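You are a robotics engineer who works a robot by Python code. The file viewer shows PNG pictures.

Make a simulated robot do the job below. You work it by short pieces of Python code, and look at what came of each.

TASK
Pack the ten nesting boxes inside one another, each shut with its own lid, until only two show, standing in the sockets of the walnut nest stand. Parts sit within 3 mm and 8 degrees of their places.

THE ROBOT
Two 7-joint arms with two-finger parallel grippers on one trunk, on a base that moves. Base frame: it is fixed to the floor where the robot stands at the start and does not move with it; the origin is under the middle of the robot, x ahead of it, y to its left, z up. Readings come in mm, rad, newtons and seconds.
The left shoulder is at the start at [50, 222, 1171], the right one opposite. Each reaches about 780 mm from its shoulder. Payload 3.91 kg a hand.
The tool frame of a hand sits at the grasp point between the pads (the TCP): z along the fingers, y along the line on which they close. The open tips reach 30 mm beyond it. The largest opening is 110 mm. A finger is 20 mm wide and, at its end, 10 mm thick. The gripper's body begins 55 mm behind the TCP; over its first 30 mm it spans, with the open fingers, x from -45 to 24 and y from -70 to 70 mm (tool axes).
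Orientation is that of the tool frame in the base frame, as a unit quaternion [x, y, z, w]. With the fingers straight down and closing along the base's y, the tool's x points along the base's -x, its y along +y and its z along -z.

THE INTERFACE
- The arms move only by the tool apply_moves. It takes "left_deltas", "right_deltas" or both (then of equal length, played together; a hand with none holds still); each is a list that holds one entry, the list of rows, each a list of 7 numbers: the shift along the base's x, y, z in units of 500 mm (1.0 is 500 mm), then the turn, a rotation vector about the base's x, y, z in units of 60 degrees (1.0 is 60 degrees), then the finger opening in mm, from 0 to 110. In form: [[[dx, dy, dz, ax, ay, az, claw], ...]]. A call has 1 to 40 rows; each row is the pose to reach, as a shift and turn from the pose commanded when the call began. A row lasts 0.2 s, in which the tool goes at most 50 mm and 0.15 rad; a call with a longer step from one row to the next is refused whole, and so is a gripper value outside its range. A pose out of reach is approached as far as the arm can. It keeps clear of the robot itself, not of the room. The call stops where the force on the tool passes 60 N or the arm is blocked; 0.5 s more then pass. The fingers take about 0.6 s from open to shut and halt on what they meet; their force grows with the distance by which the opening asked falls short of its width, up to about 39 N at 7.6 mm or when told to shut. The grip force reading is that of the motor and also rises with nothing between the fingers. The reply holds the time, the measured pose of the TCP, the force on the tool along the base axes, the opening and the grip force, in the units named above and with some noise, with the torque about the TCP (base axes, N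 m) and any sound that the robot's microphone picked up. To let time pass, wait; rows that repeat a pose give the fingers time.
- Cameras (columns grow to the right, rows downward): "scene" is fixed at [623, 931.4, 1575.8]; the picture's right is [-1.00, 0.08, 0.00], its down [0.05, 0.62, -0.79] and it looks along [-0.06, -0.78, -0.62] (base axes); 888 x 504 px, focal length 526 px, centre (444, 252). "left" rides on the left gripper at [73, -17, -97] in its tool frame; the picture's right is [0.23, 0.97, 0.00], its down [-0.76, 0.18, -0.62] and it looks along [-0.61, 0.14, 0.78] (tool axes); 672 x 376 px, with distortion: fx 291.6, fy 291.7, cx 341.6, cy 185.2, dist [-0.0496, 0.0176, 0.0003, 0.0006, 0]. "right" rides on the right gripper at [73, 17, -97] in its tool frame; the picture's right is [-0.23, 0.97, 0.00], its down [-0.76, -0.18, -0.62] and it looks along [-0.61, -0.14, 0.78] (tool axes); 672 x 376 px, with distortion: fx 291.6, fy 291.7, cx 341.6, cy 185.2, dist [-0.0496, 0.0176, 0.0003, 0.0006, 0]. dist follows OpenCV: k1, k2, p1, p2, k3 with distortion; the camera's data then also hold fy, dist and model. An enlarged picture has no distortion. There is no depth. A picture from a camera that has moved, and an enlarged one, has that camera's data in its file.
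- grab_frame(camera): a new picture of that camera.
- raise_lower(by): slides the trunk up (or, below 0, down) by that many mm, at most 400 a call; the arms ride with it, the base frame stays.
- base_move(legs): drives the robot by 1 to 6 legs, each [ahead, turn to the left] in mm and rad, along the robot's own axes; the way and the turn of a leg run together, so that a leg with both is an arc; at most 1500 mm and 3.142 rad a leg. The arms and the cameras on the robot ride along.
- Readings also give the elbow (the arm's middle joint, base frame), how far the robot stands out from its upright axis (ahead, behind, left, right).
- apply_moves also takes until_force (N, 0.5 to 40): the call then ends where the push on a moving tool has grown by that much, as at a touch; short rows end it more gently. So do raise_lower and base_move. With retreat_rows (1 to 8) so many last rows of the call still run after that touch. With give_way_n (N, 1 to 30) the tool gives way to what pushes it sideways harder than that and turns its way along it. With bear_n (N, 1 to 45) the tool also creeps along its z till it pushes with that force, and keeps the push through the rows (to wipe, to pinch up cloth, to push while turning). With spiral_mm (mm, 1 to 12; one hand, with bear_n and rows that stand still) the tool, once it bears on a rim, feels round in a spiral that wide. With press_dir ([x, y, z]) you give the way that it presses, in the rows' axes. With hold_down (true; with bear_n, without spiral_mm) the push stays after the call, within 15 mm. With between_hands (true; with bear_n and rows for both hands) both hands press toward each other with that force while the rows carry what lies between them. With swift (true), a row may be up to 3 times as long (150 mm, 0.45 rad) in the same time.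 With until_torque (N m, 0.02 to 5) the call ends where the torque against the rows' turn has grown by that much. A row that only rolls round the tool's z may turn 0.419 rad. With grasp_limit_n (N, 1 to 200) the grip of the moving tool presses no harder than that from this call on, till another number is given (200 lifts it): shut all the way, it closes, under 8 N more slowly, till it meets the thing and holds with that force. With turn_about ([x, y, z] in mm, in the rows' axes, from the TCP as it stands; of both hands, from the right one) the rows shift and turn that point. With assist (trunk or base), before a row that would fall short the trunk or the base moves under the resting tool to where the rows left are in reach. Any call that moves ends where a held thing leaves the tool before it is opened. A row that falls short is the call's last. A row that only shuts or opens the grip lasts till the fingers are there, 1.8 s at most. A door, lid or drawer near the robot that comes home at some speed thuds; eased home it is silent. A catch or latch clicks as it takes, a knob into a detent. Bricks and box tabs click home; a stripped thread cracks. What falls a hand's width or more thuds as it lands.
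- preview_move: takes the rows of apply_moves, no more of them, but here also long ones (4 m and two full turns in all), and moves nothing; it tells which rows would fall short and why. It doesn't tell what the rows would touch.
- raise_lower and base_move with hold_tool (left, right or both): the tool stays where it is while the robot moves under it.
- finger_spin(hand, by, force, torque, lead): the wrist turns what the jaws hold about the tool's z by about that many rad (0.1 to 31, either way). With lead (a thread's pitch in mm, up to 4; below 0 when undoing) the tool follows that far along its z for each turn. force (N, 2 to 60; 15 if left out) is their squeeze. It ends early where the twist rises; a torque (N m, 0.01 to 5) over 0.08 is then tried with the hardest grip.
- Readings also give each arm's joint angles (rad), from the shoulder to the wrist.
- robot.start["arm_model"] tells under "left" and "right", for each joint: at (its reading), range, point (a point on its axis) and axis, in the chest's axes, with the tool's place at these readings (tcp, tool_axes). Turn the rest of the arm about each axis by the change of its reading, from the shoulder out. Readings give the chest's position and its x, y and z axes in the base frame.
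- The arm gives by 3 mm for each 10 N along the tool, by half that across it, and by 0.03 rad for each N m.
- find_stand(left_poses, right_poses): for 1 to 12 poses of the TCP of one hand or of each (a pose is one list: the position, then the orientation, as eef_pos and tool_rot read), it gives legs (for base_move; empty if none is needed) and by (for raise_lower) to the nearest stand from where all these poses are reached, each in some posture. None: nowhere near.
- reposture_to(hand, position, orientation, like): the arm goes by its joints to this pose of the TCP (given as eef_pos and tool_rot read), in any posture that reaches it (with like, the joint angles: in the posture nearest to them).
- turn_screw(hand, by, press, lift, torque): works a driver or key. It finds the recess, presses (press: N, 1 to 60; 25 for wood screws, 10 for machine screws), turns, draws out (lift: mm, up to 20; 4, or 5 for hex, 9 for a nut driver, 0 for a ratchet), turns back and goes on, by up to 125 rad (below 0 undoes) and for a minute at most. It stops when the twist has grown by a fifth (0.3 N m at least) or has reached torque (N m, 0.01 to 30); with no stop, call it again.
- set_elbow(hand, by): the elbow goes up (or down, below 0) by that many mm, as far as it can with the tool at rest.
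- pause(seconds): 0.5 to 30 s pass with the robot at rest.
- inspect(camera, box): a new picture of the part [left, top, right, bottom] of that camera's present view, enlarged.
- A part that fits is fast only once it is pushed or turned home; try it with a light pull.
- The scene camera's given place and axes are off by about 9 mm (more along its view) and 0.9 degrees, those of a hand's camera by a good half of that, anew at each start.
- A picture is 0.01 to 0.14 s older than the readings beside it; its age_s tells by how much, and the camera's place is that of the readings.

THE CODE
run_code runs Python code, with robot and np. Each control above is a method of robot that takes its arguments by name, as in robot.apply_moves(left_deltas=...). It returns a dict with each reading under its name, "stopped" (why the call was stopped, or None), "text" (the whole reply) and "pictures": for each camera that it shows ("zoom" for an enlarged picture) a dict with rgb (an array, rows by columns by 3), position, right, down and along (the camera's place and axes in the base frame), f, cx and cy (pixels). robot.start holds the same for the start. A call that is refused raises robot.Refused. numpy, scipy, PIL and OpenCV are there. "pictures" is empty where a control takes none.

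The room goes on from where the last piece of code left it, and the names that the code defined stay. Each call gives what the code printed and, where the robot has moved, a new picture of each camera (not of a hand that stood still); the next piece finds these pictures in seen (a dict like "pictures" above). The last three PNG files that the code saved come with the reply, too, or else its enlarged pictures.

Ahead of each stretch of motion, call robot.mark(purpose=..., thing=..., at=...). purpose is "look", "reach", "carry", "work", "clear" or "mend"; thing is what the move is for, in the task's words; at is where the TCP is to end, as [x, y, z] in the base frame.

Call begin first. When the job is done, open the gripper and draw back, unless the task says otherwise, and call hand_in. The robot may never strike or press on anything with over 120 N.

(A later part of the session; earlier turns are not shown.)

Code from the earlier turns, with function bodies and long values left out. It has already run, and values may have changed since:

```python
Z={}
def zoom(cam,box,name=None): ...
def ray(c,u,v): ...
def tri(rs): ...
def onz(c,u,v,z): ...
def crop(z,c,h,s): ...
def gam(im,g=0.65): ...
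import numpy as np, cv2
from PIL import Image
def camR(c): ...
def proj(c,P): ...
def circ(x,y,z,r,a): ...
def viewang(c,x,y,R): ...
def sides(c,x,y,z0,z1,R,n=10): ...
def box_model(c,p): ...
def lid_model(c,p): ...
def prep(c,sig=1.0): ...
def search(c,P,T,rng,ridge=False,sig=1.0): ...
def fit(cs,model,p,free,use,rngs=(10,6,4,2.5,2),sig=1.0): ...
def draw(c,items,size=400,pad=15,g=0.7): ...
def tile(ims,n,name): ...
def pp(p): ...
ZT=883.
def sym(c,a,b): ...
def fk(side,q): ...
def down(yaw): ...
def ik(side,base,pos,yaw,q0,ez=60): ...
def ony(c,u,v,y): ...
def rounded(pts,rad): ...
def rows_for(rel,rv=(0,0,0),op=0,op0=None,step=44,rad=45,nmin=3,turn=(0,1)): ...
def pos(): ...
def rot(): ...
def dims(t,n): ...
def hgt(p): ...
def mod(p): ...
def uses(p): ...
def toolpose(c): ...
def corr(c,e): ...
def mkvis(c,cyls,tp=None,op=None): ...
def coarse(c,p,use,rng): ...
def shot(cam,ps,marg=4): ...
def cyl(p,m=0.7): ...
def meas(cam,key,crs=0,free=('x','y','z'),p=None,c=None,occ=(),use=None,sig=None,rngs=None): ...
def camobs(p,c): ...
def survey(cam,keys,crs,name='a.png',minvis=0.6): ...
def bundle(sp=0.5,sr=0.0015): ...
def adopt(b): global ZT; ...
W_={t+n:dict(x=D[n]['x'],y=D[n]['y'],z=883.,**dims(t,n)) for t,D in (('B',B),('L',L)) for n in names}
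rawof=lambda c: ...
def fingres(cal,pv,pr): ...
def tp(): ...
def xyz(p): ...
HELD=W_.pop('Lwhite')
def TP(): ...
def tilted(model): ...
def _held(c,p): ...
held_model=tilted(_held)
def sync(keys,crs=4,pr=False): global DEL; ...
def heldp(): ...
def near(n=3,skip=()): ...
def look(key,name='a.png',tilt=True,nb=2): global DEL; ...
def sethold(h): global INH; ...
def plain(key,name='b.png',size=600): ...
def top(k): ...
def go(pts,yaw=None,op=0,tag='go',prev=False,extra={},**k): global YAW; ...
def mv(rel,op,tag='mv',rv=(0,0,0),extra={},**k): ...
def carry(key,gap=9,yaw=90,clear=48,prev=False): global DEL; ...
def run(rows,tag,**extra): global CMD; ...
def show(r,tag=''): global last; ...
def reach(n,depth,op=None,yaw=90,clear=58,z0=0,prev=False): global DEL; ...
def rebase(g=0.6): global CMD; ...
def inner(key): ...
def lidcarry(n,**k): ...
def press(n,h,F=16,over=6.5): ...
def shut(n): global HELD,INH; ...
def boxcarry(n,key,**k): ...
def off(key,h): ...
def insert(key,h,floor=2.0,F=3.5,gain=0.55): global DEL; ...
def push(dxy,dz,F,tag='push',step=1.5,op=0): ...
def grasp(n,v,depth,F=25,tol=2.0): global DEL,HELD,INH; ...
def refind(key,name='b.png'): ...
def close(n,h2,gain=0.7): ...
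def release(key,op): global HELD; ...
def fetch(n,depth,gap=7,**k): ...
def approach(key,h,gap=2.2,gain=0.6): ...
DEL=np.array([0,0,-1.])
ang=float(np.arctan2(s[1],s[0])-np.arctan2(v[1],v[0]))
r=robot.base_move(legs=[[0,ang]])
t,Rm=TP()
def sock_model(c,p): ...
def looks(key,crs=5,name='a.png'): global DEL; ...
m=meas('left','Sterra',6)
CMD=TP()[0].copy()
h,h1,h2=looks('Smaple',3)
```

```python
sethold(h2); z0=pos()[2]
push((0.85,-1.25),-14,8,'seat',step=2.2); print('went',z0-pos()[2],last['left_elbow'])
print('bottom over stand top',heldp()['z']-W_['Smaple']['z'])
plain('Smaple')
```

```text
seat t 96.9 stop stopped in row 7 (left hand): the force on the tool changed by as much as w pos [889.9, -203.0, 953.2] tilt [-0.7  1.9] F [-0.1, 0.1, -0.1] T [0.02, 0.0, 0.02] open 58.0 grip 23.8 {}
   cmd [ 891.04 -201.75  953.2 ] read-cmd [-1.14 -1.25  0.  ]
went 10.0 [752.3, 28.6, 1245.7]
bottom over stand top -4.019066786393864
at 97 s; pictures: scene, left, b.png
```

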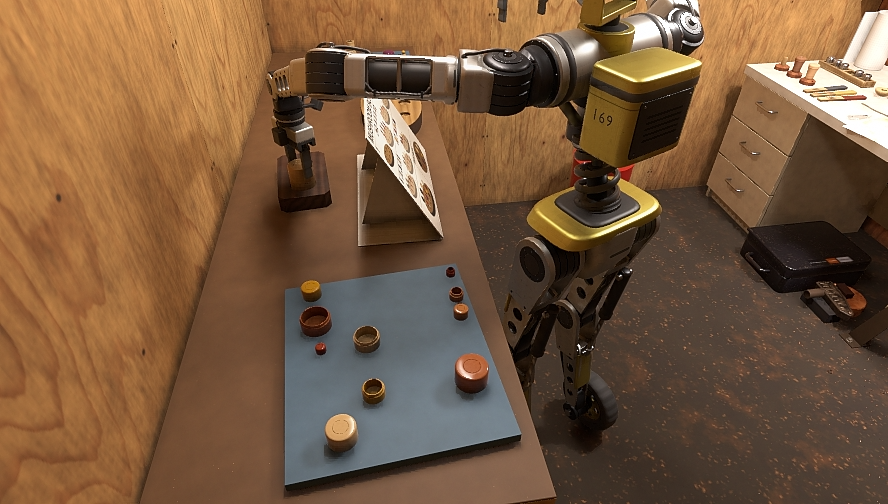

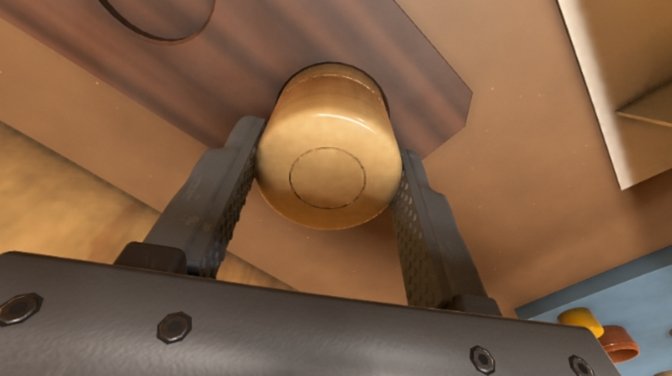

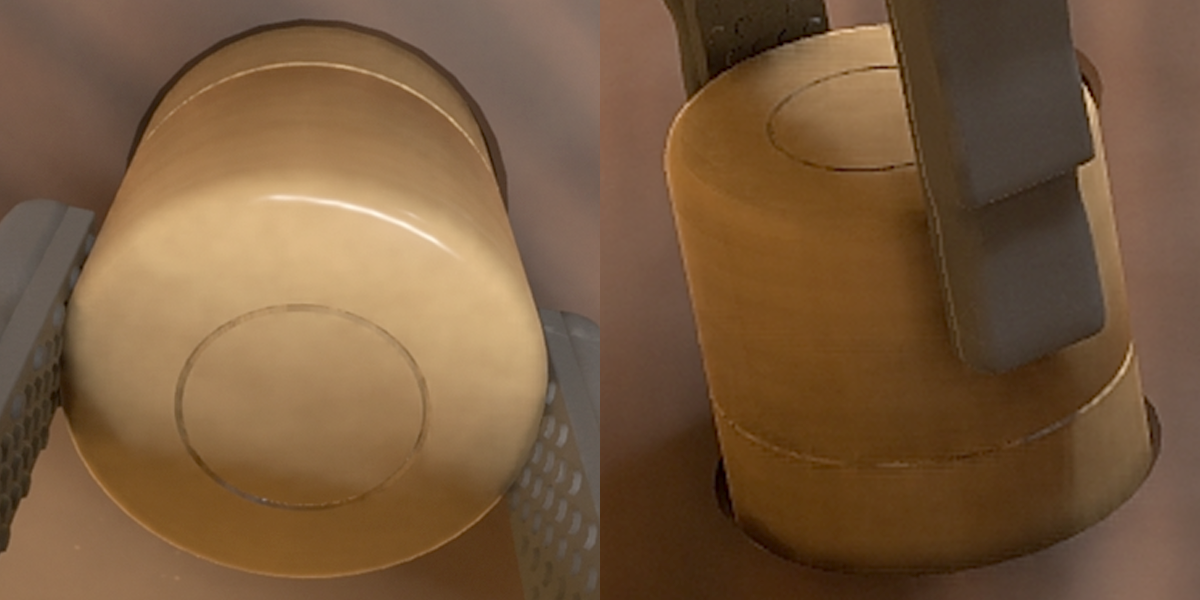

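```python
def seatcheck(n,name='a.png'):
    q=W_['S'+n]; b_=dims('B',n); l=dims('L',n); z=q['z']-q['d']+b_['hs']+0.85
    p=dict(x=q['x'],y=q['y'],z=z,tx=0,ty=0,**l); c=dict(shot('scene',[p,q],4)); c['vis']=mkvis(c,[cyl(a) for k,a in W_.items() if k[0]=='N' and k!='N'+n],TP(),last['left_opening']); use=uses(p)
    g=max([fit(c,held_model,dict(p,z=z+dz),['x','z'],use,(4,3,2,2)) for dz in (0,1.5,3)],key=lambda g:g['n']); g2=fit(c,held_model,g,['x','z','ty'],use,(3,2,2))
    print(n,'above seat %.2f dx %.2f n %d ty %.2f'%(g['z']-z,g['x']-q['x'],g['n'],g2['ty']))
    im=draw(c,[(held_model,g,use)],600,60); tile([im],1,name); return g['z']-z
e=seatcheck('maple')
```

```text
maple above seat 2.42 dx -0.60 n 95 ty -0.82
at 97 s; pictures: a.png
```

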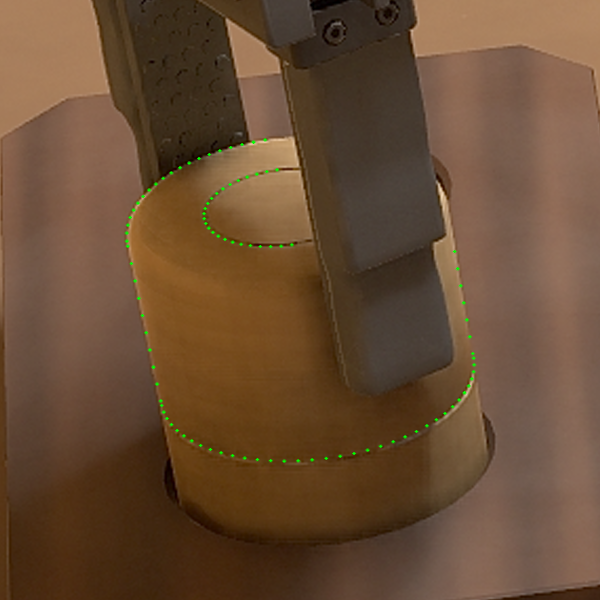

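```python
mv([0.2,0.2,-3.5],0,'seat2',nmin=2)
e=seatcheck('maple')
```

```text
seat2 t 97.5 stop None pos [890.2, -202.9, 952.8] tilt [-4.4  0.6] F [-0.7, 3.2, 8.0] T [0.03, 0.2, -0.04] open 58.0 grip 23.9 {}
   cmd [ 891.24 -201.55  949.7 ] read-cmd [-1.04 -1.35  3.1 ]
maple above seat 2.04 dx -0.33 n 95 ty -0.58
at 98 s; pictures: scene, a.png
```

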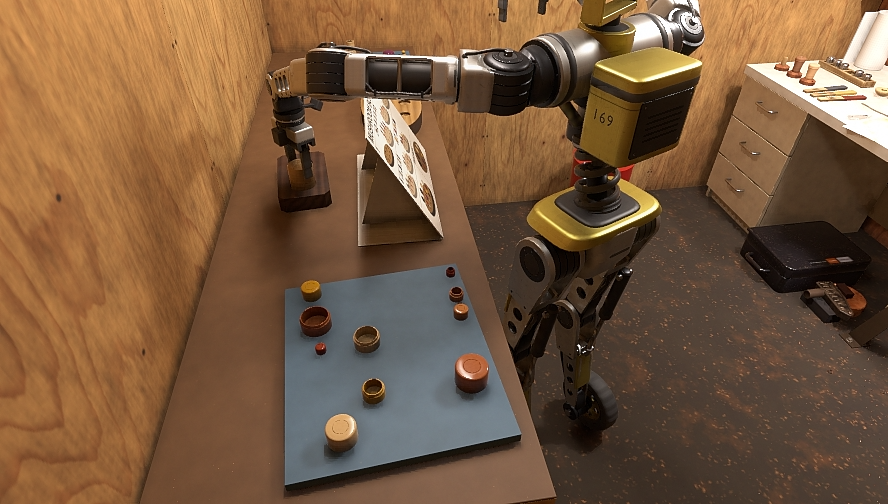

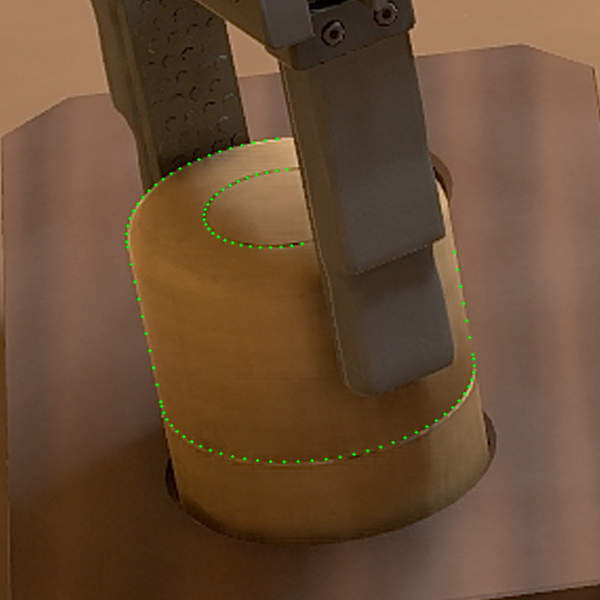

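```python
z=zoom('scene',[229,138,377,222],'st2')
def shift(a,b,box):
    l,t,r_,bo=box; A=cv2.cvtColor(a,cv2.COLOR_RGB2GRAY).astype(np.float32)[t:bo,l:r_]; Bm=cv2.cvtColor(b,cv2.COLOR_RGB2GRAY).astype(np.float32)[t:bo,l:r_]
    Wm=np.eye(2,3,dtype=np.float32); _,Wm=cv2.findTransformECC(A,Bm,Wm,cv2.MOTION_TRANSLATION,(3,100,1e-5),None,5); return Wm[:,2]
for box in [(560,290,640,430),(290,410,370,470),(740,70,830,130)]: print(shift(Z['st']['rgb'],z['rgb'],box))
Image.fromarray(gam(np.hstack([crop(Z['st'],(446,262),90,4.5),crop(z,(446,262),90,4.5)]),0.55)).save('a.png')
m=meas('left','Sterra',5); print(m and pp(m[0]))
c=zoom('left',[90,0,240,70]); Image.fromarray(gam(c['rgb'],0.6)).save('b.png')
h,h1,h2=looks('Smaple',3,'c.png')
```

```text
[-0.06 -0.04]
[17.7   5.29]
[-0.06  0.02]
None
socket in hand cam: resid [ 0.4   0.25 -0.72] err 0.25 n 43
rays miss [0.8, 0.8]
DEL [0.41 2.86 1.61] in tool [-0.61 -0.04 68.07]
socket - held: by grasp [-0.09  0.61  5.73] | fit [0.04 0.85 5.2 ] n 175 | tilt fit [-0.06  0.62  5.15] tx 0.6 ty -0.3 err 0.37 n 193
at 98 s; pictures: a.png, b.png, c.png
```

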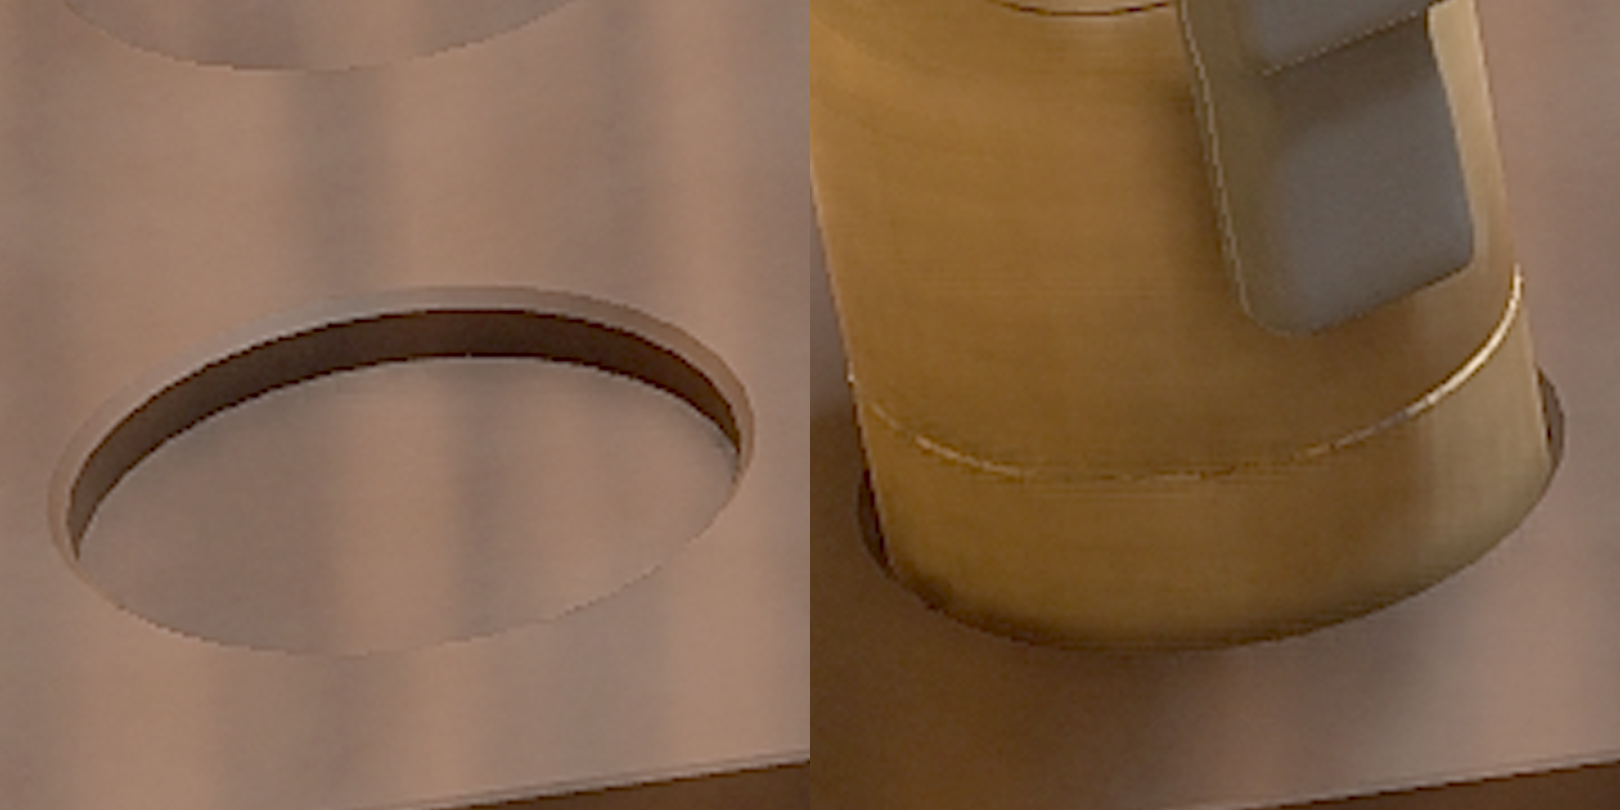

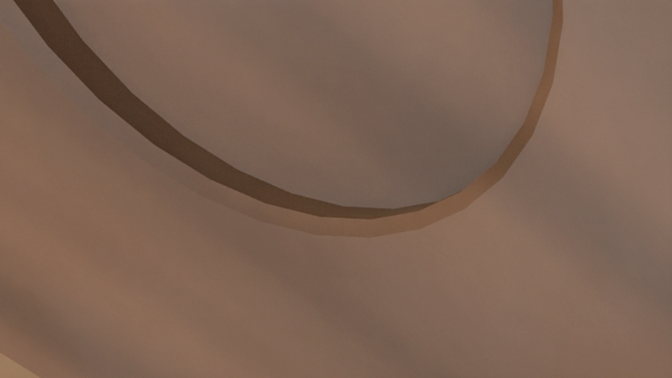

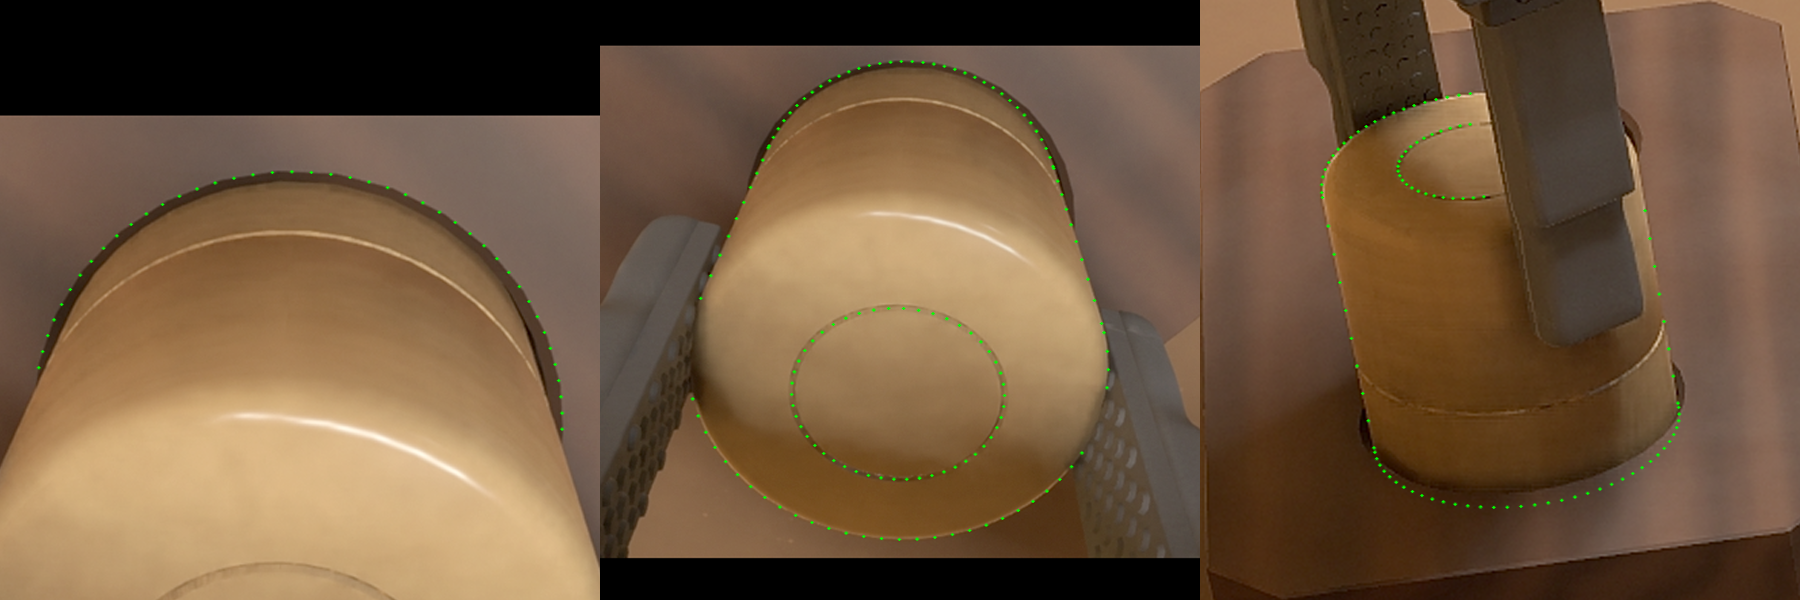

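```python
robot.mark(purpose='clear',thing='first packed nest of boxes',at=list(map(float,CMD+[0,0,48])))
run([[0,0,2/500,0,0,0,72],[0,0,2/500,0,0,0,72],[0,0,6/500,0,0,0,72],[0,0,20/500,0,0,0,72],[0,0,38/500,0,0,0,72],[0,0,48/500,0,0,0,72]],'clear')
q=W_['Smaple']; W_['Nmaple']=dict(HELD,x=q['x'],y=q['y'],z=q['z']-6); HELD=None
e=seatcheck('maple')
ms=meas('left','Smaple',3); DEL=DEL+xyz(q)-xyz(ms[0]); print(xyz(q)-xyz(ms[0]),ms[0]['n'])
cs=[meas(cam,'Nmaple',2,use=['top','side','ring'])[1] for cam in ('left','scene')]
g=fit(cs,held_model,dict(W_['Nmaple'],tx=0,ty=0),['x','y','z','tx','ty'],['top','side','ring'],(8,6,4,3,2,2),1.1); print(xyz(g)-xyz(q),pp(g))
zoom('scene',[229,138,377,222],'st3')
```

```text
clear t 99.1 stop None pos [890.9, -201.1, 998.2] tilt [0. 0.] F [0.8, 1.0, -0.5] T [0.0, -0.01, -0.03] open 71.9 grip 0.0 {}
   cmd [ 891.24 -201.55  997.7 ] read-cmd [-0.34  0.45  0.5 ]
maple above seat 1.65 dx 0.03 n 114 ty -0.32
[ 0.18 -0.28 -0.47] 42
[ 0.14 -0.52 -5.41] x=891.08 y=-200.97 z=886.77 R=29.90 H=60.46 rc=3.00 Rr=14.98 tx=-0.08 ty=0.01 err=0.26 n=186.00
at 99 s; pictures: scene, left, a.png, st3.png
```

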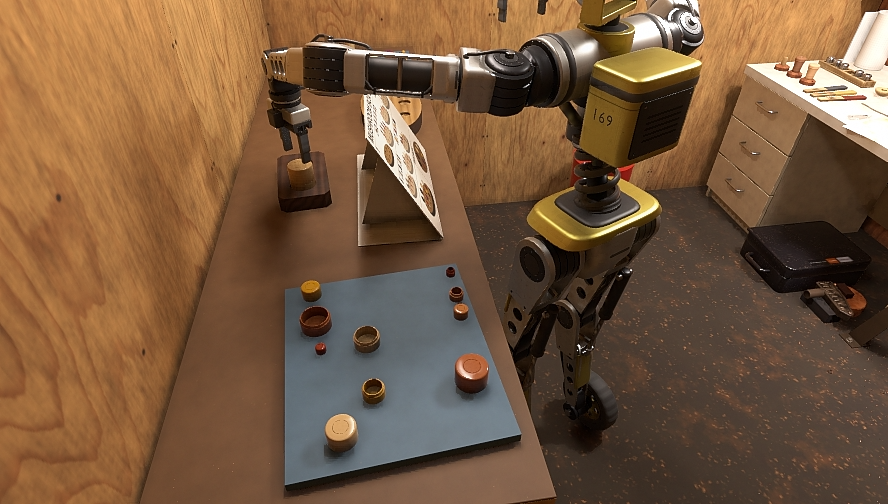

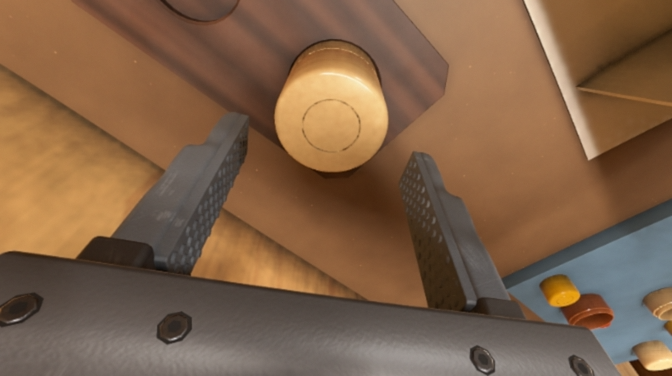

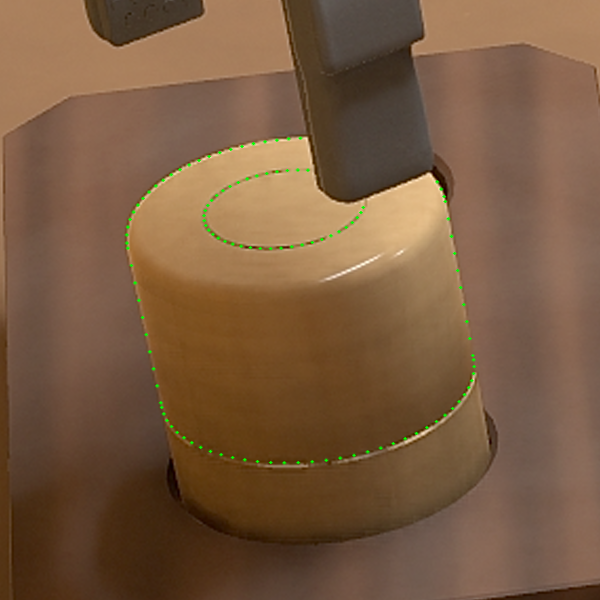

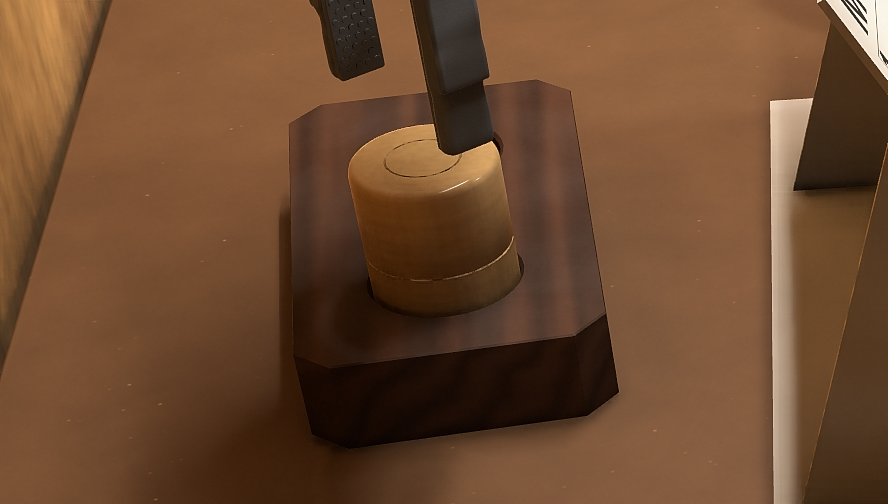

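```python
W_['Nmaple'].update(x=g['x'],y=g['y'],z=g['z'])
q=W_['Lred']; robot.mark(purpose='reach',thing='lid of the red nesting box',at=list(map(float,xyz(q)+[0,0,35.5])))
r=robot.base_move(legs=[[0,0.898]]); show(r,'turn'); print(r['robot x, y, heading'],r['chest position'],r['left_elbow'])
DEL=np.array([0,0,-1.]); sync(near(3),5,True); t,Rm=TP(); CMD=t.copy(); YAW=float(np.degrees(np.arctan2(-Rm[1,0],-Rm[0,0]))); print(CMD,YAW,DEL)
assert r['stopped'] is None and np.abs(DEL).max()<5
v=reach('red',8.5,clear=55); print(last['left_elbow'],last['left_joint angles'])
plain('Lred')
```

```text
turn t 101.9 stop None pos [808.1, 378.0, 997.2] tilt [0. 0.] F [-0.6, -0.6, 0.0] T [0.02, 0.0, 0.0] open 71.9 grip 0.1 {}
[238.4, -0.5, -0.189] [236.6, 0.2, 1236.1] [530.3, 429.7, 1260.7]
 sync Lbeech [-1.47  1.24  0.95] 0.2 128
 sync Lterra [-1.76  0.57  0.3 ] 0.29 122
[806.86 378.85 997.6 ] 89.24532182947767 [-1.61  0.91 -0.37]
reach t 103.6 stop None pos [794.6, 322.0, 906.0] tilt [ 1.4 -4.2] F [-0.5, -0.6, 0.2] T [-0.02, 0.04, 0.0] open 30.2 grip 0.1 {}
   cmd [795.29 322.14 905.36] read-cmd [-0.69 -0.14  0.64]
lid in tool [-0.95 -0.14 39.12] depth 4.6 err 0.43 n 110
true-cmd [-0.2  -0.89  2.92]
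[552.5, 407.4, 1230.3] [1.588, 0.977, -2.112, 1.25, -1.377, 1.075, -1.157]
at 104 s; pictures: scene, right, left, b.png
```

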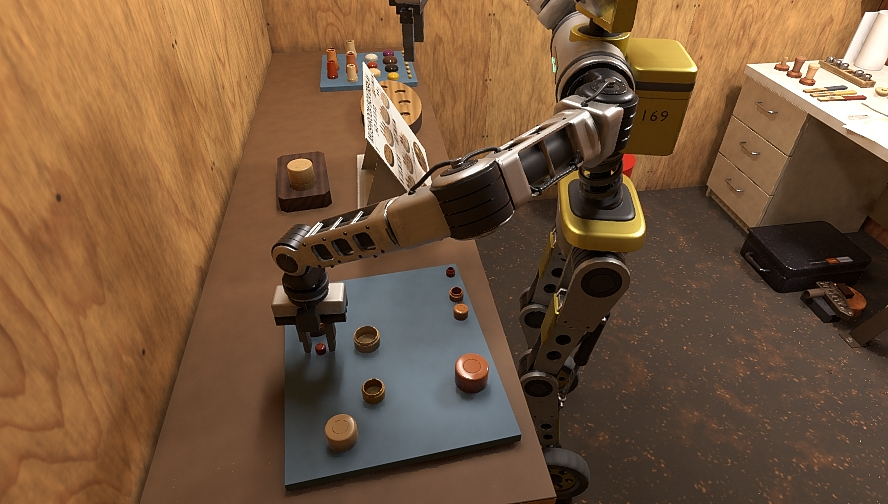

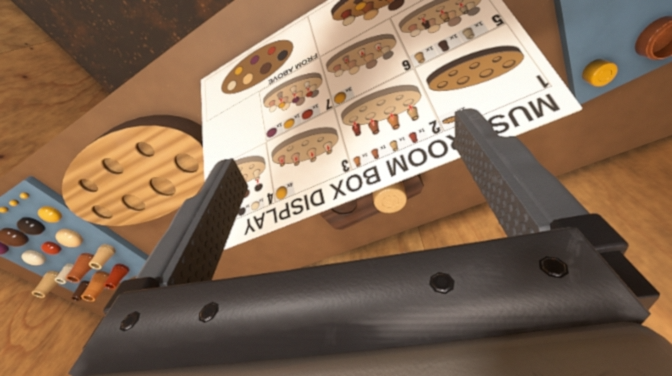

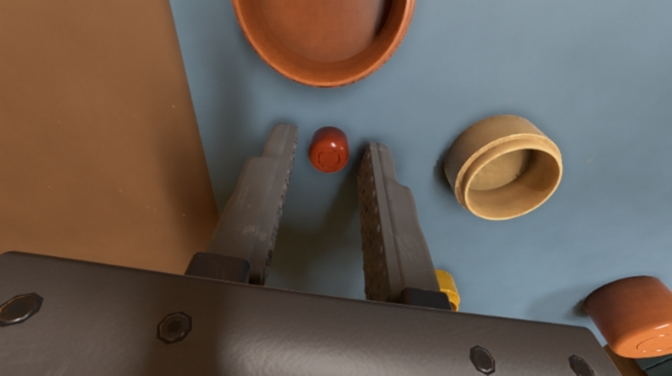

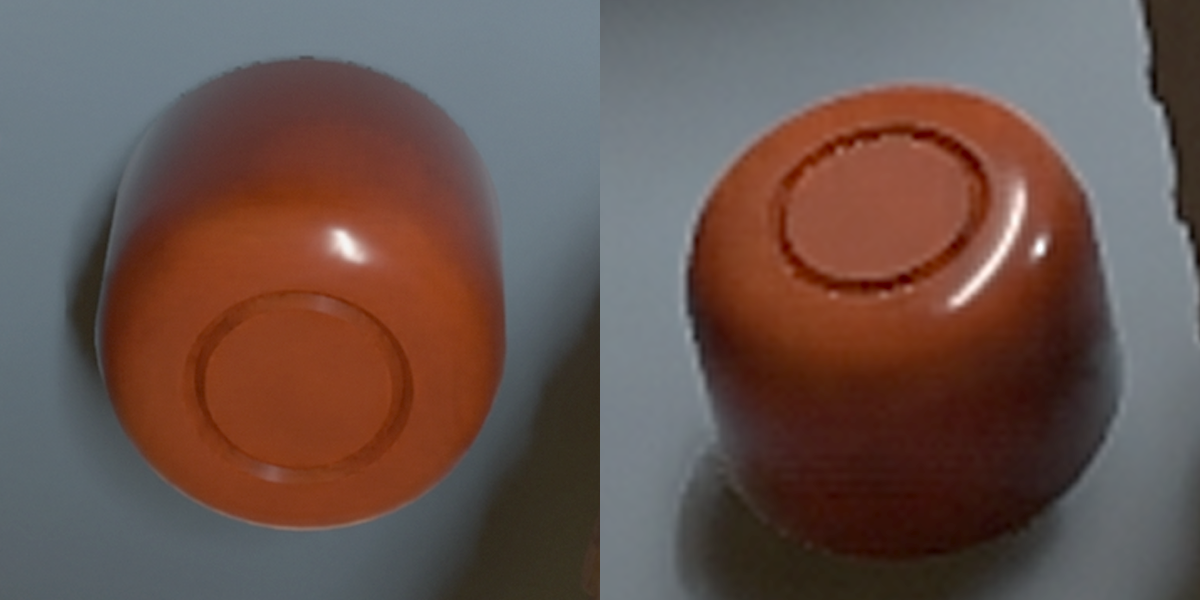

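```python
sync(['Bbeech'],4,True)
m=meas('left','Lred',3,free=('x','y')); t,Rm=TP(); v=(xyz(m[0])-t)@Rm; print(v,xyz(m[0])-xyz(W_['Lred']))
assert 35<v[2]<39.5
rebase(0.4)
grasp('red',v-[0.6,0,-1.2],9.6,tol=1.0)
t=TP(); sync(['Bbeech'],3,True); print('tips over tray',TP()[0][2]-30-ZT)
plain(None)
```

```text
sync Bbeech [-0.11  0.66 -2.44] 0.21 155
[ 0.81 -0.47 36.69] [ 0.22 -1.1   0.  ]
grip t 104.6 stop None pos [796.0, 321.4, 904.3] tilt [ 4.2 -4.2] F [1.3, 0.0, 0.1] T [0.0, -0.04, 0.01] open 17.6 grip 22.8 {}
   cmd [795.55 321.39 903.49] read-cmd [0.45 0.01 0.81]
INH [ 0.3  -0.08 34.62] err 0.48 n 69
 sync Bbeech [ 0.83  0.24 -0.43] 0.19 152
tips over tray 4.19416782858184
at 105 s; pictures: scene, left, b.png
```

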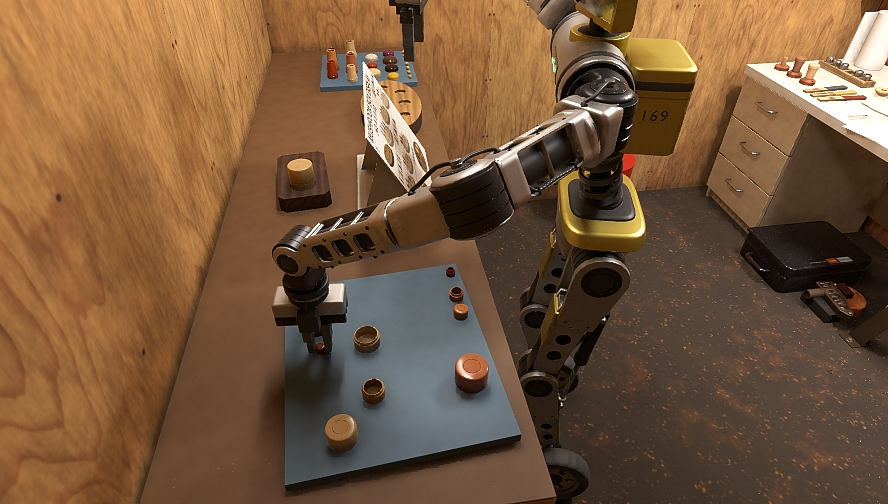

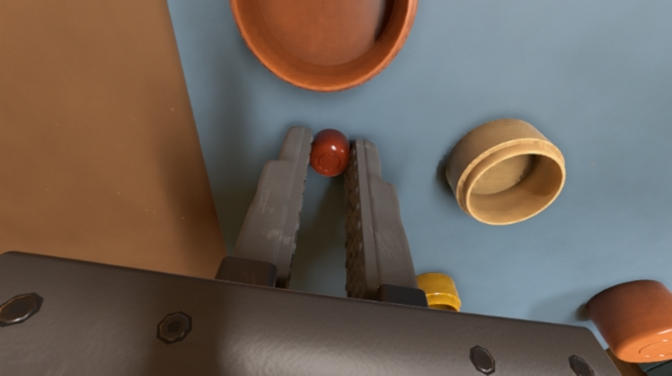

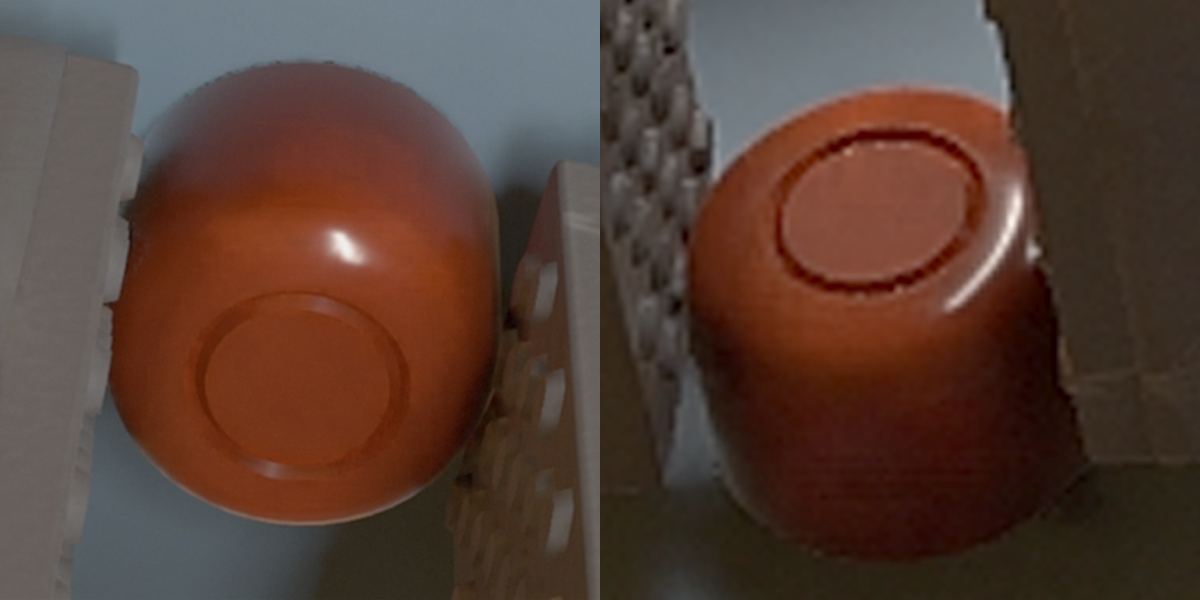

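```python
import io,contextlib
s=io.StringIO()
with contextlib.redirect_stdout(s): carry('Bred',gap=-8,clear=34,prev=True)
print(s.getvalue())
if 'every row' in s.getvalue():
    lidcarry('red',gap=8,clear=34); print(last['left_elbow'],last['left_joint angles'])
    h,h1,h2=look('Bred'); print('true-cmd',TP()[0]-CMD)
```

```text
12 every row is in reach

carry t 107.4 stop None pos [554.6, 138.0, 928.1] tilt [-1.4 -4.2] F [0.4, 0.4, 0.1] T [-0.03, 0.0, 0.03] open 17.6 grip 22.7 {}
   cmd [552.88 138.96 929.28] read-cmd [ 1.72 -0.96 -1.18]
[559.0, 404.1, 1235.9] [1.637, 0.953, -2.162, 2.347, -1.937, 1.166, 0.082]
box moved (scene) [-0.16 -0.4 ] err 0.23 n 119
box in hand cam: resid [-0.18 -0.55 -0.87] err 0.29 n 87 DEL [-0.39 -0.64 -1.62]
rays miss [0.0, 0.0]
in tool [ 0.19 -0.24 34.69]
cands [(2.5, 201), (2.5, 202), (2.5, 202)]
box - held: by grasp [ -1.64   0.96 -23.41] | fit [ -1.8    0.86 -23.33] err 0.47 n 189 | tilt fit [ -1.6    0.58 -23.28] tx 2.5 ty 0.9 err 0.31 n 202
true-cmd [ 1.53 -1.26 -2.09]
at 107 s; pictures: scene, left, a.png
```

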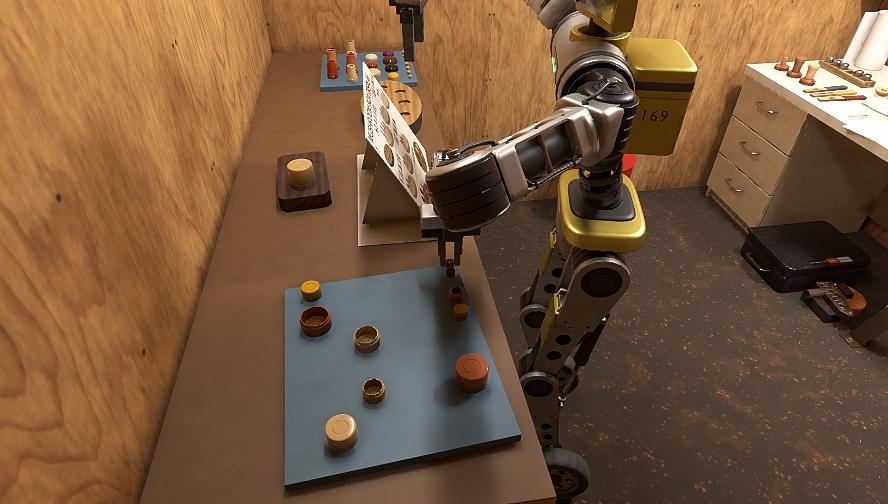

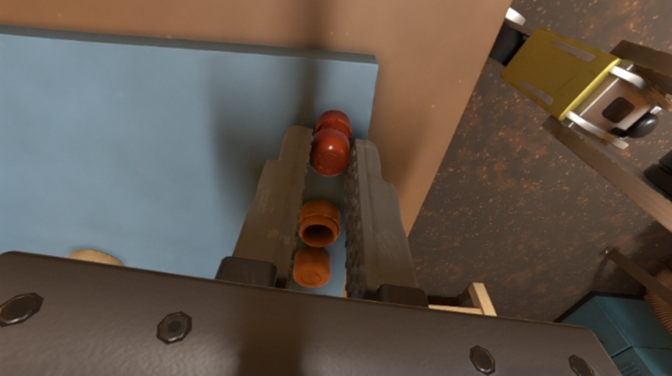

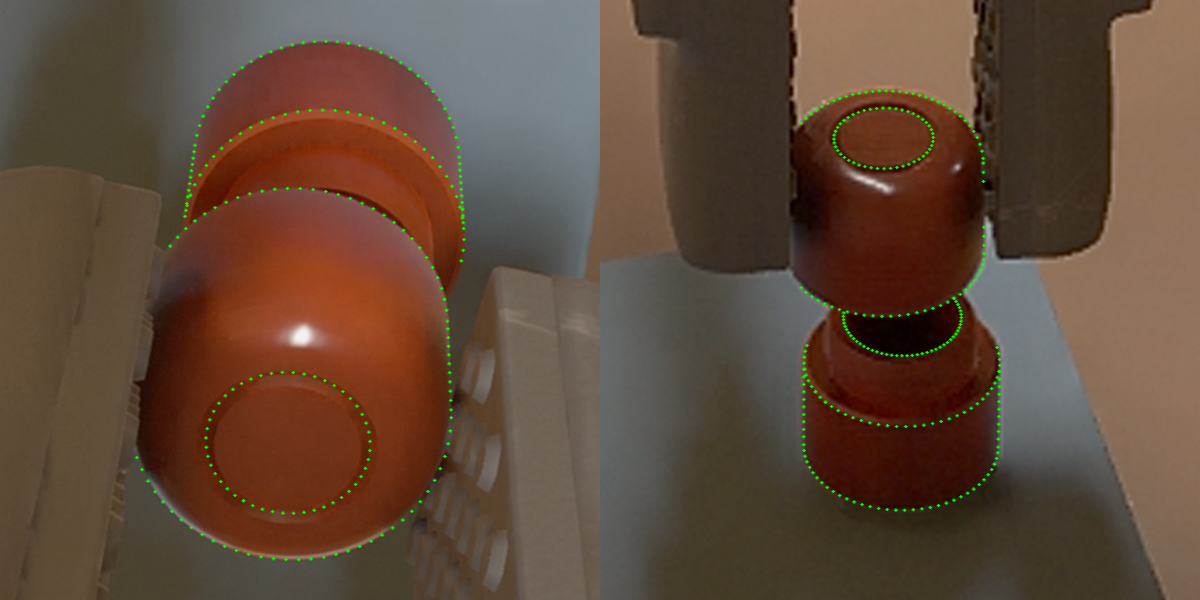

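```python
rebase(0.3)
h,h1,h2=approach('Bred',h2,gap=2.0,gain=0.6)
if off('Bred',h2)<1.1 and abs(h2['tx'])<4:
    r=press('red',h2,F=14,over=6); h,h1,h2=look('Bred',tilt=False,nb=1); plain('Bred')
```

```text
near t 108.2 stop None pos [553.3, 138.9, 923.4] tilt [-2.8 -2.8] F [-0.1, 1.1, 0.1] T [-0.01, 0.02, -0.04] open 17.6 grip 22.9 {}
   cmd [552.37 138.93 923.37] read-cmd [ 0.93 -0.03  0.03]
box moved (scene) [-0.04 -0.06] err 0.24 n 86
box in hand cam: resid [ 0.1   0.31 -0.77] err 0.27 n 87 DEL [-0.29 -0.34 -2.38]
rays miss [0.1, 0.1]
in tool [ 0.47 -0.29 34.36]
cands [(2.4, 200), (2.4, 200), (2.4, 200)]
box - held: by grasp [ -0.76   0.22 -18.81] | fit [ -1.     0.78 -19.19] err 0.41 n 174 | tilt fit [ -0.76   0.4  -19.08] tx 2.4 ty 1.3 err 0.28 n 200
press t 110.2 stop None pos [554.1, 139.5, 915.3] tilt [ 0.  -5.7] F [-0.2, 0.1, 11.8] T [0.03, 0.03, 0.0] open 17.7 grip 23.8 {'heard': 'snap'}
   cmd [551.84 139.21 909.24] read-cmd [2.26 0.29 6.06]
box moved (scene) [0.31 0.39] err 0.19 n 44
box in hand cam: resid [0.04 0.33 1.13] err 0.05 n 35 DEL [-0.25 -0.01 -1.26]
rays miss [0.0, 0.0]
in tool [ 0.53 -0.17 34.3 ]
cands [(0.2, 195)]
box - held: by grasp [  0.03  -0.1  -10.81] | fit [ -0.11   0.33 -10.99] err 0.44 n 195 | tilt fit [ -0.11   0.31 -10.98] tx 0.2 ty -0.0 err 0.42 n 195
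at 110 s; pictures: scene, left, a.png, b.png
```

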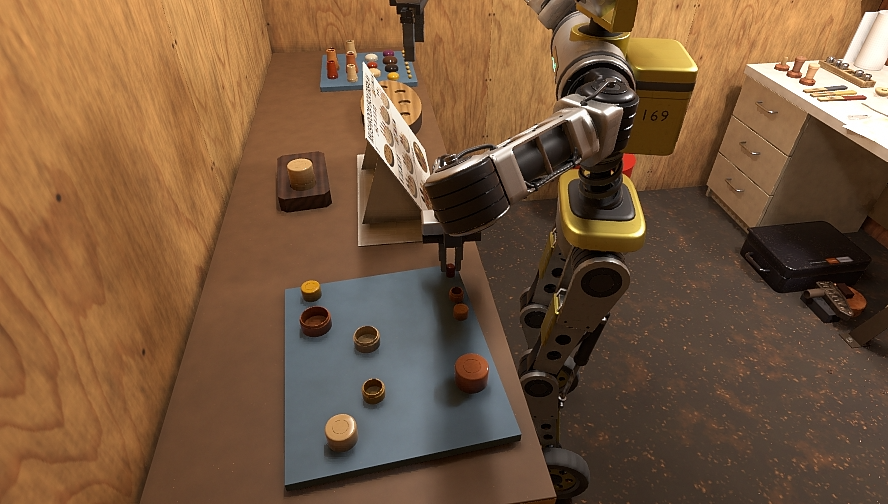

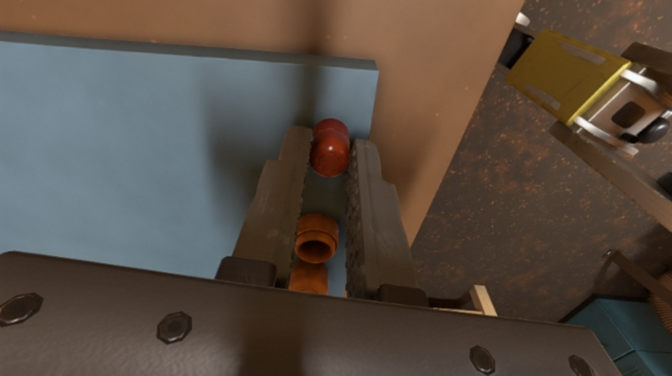

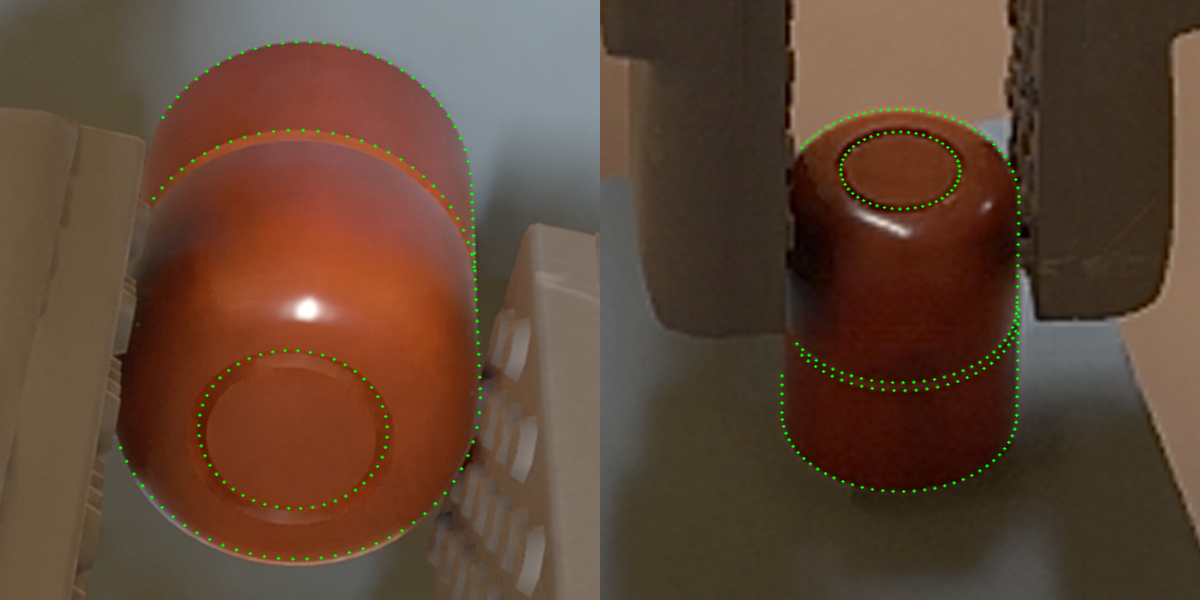

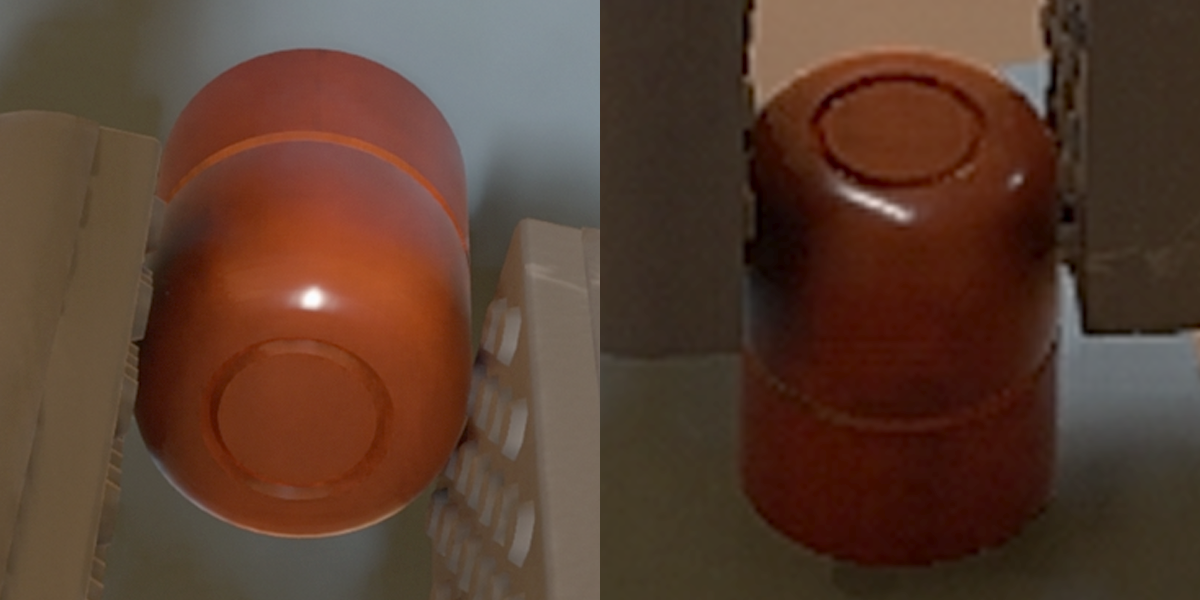

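```python
sethold(h1); shut('red'); CMD[0]+=0.9
boxcarry('red','Borange',gap=7,clear=22)
h,h1,h2=look('Borange'); print('true-cmd',TP()[0]-CMD)
print(pp(fit(CS,held_model,h2,['x','y','z','tx','ty','H','R'],['top','bot','side','ring'],(4,3,2,2),1.1))); print(pp(h2))
if h2['n']>160:
    rebase(0.3); h,h1,h2=approach('Borange',h2,gain=0.55)
```

```text
carry t 111.8 stop None pos [547.0, 209.6, 941.6] tilt [-2.8 -2.8] F [-0.1, 0.2, -0.2] T [0.0, 0.0, 0.0] open 17.4 grip 23.2 {}
   cmd [547.19 207.03 941.71] read-cmd [-0.19  2.57 -0.11]
box moved (scene) [-0.11 -0.4 ] err 0.20 n 117
box in hand cam: resid [-0.35 -0.53 -0.87] err 0.18 n 134 DEL [-0.79  1.06 -1.65]
rays miss [0.0, 0.0]
in tool [ 0.15 -0.08 45.21]
cands [(1.3, 206), (1.3, 206), (1.3, 208)]
box - held: by grasp [  0.79  -2.06 -25.4 ] | fit [  0.88  -2.43 -25.79] err 0.39 n 208 | tilt fit [  0.95  -2.59 -25.59] tx 1.3 ty 0.3 err 0.30 n 208
true-cmd [-0.89  1.77 -1.55]
x=546.27 y=208.58 z=894.75 R=9.12 H=25.04 rc=3.00 Rr=4.59 tx=0.88 ty=0.55 err=0.27 n=212.00
x=546.30 y=208.69 z=894.75 R=9.20 H=25.00 rc=3.00 Rr=4.59 tx=1.31 ty=0.31 err=0.30 n=208.00
near t 112.4 stop None pos [547.3, 207.0, 937.8] tilt [-2.8 -2.8] F [-0.6, -0.4, -0.1] T [0.03, -0.03, -0.02] open 17.4 grip 22.8 {}
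   cmd [547.44 206.14 936.31] read-cmd [-0.14  0.86  1.49]
box moved (scene) [-0.01  0.01] err 0.25 n 120
box in hand cam: resid [-0.54 -0.12 -1.4 ] err 0.14 n 128 DEL [ 0.73  1.13 -1.75]
rays miss [0.0, 0.0]
in tool [ 0.25 -0.12 45.02]
cands [(0.1, 216), (0.1, 216), (1.3, 205)]
box - held: by grasp [ -0.24  -0.75 -21.69] | fit [ -0.35  -0.5  -22.08] err 0.32 n 205 | tilt fit [ -0.25  -0.51 -22.08] tx 0.1 ty 0.6 err 0.23 n 216
at 112 s; pictures: scene, left, a.png
```

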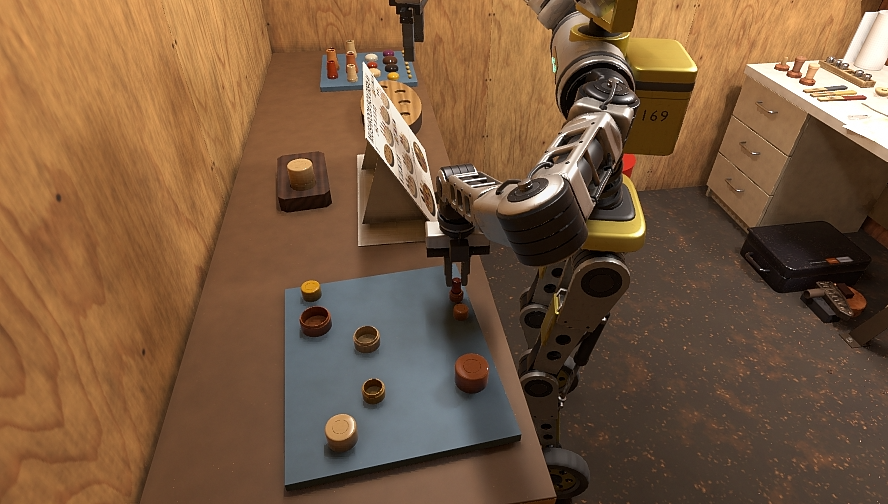

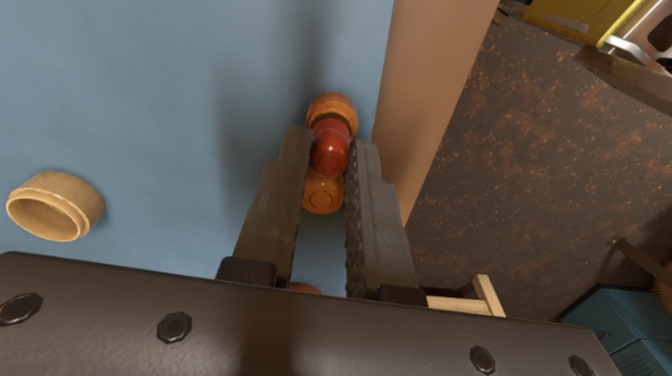

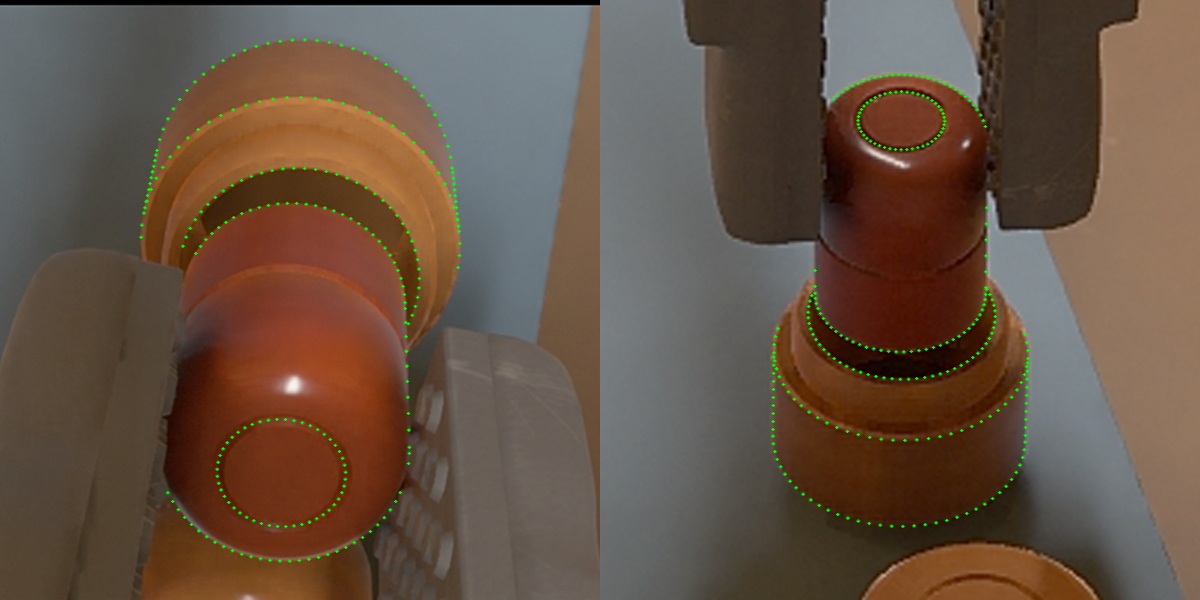

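```python
e=insert('Borange',h2,floor=4.7,F=2.5); plain('Borange')
```

```text
insert t 114.1 stop None pos [547.4, 205.3, 921.1] tilt [-2.8 -2.8] F [0.3, 0.3, 0.5] T [0.01, 0.04, 0.04] open 17.4 grip 23.1 {}
   cmd [547.3  205.86 917.92] read-cmd [ 0.1  -0.56  3.18]
needed 17.4 went 16.7; bottom over base 5.1
at 114 s; pictures: scene, left, b.png
```

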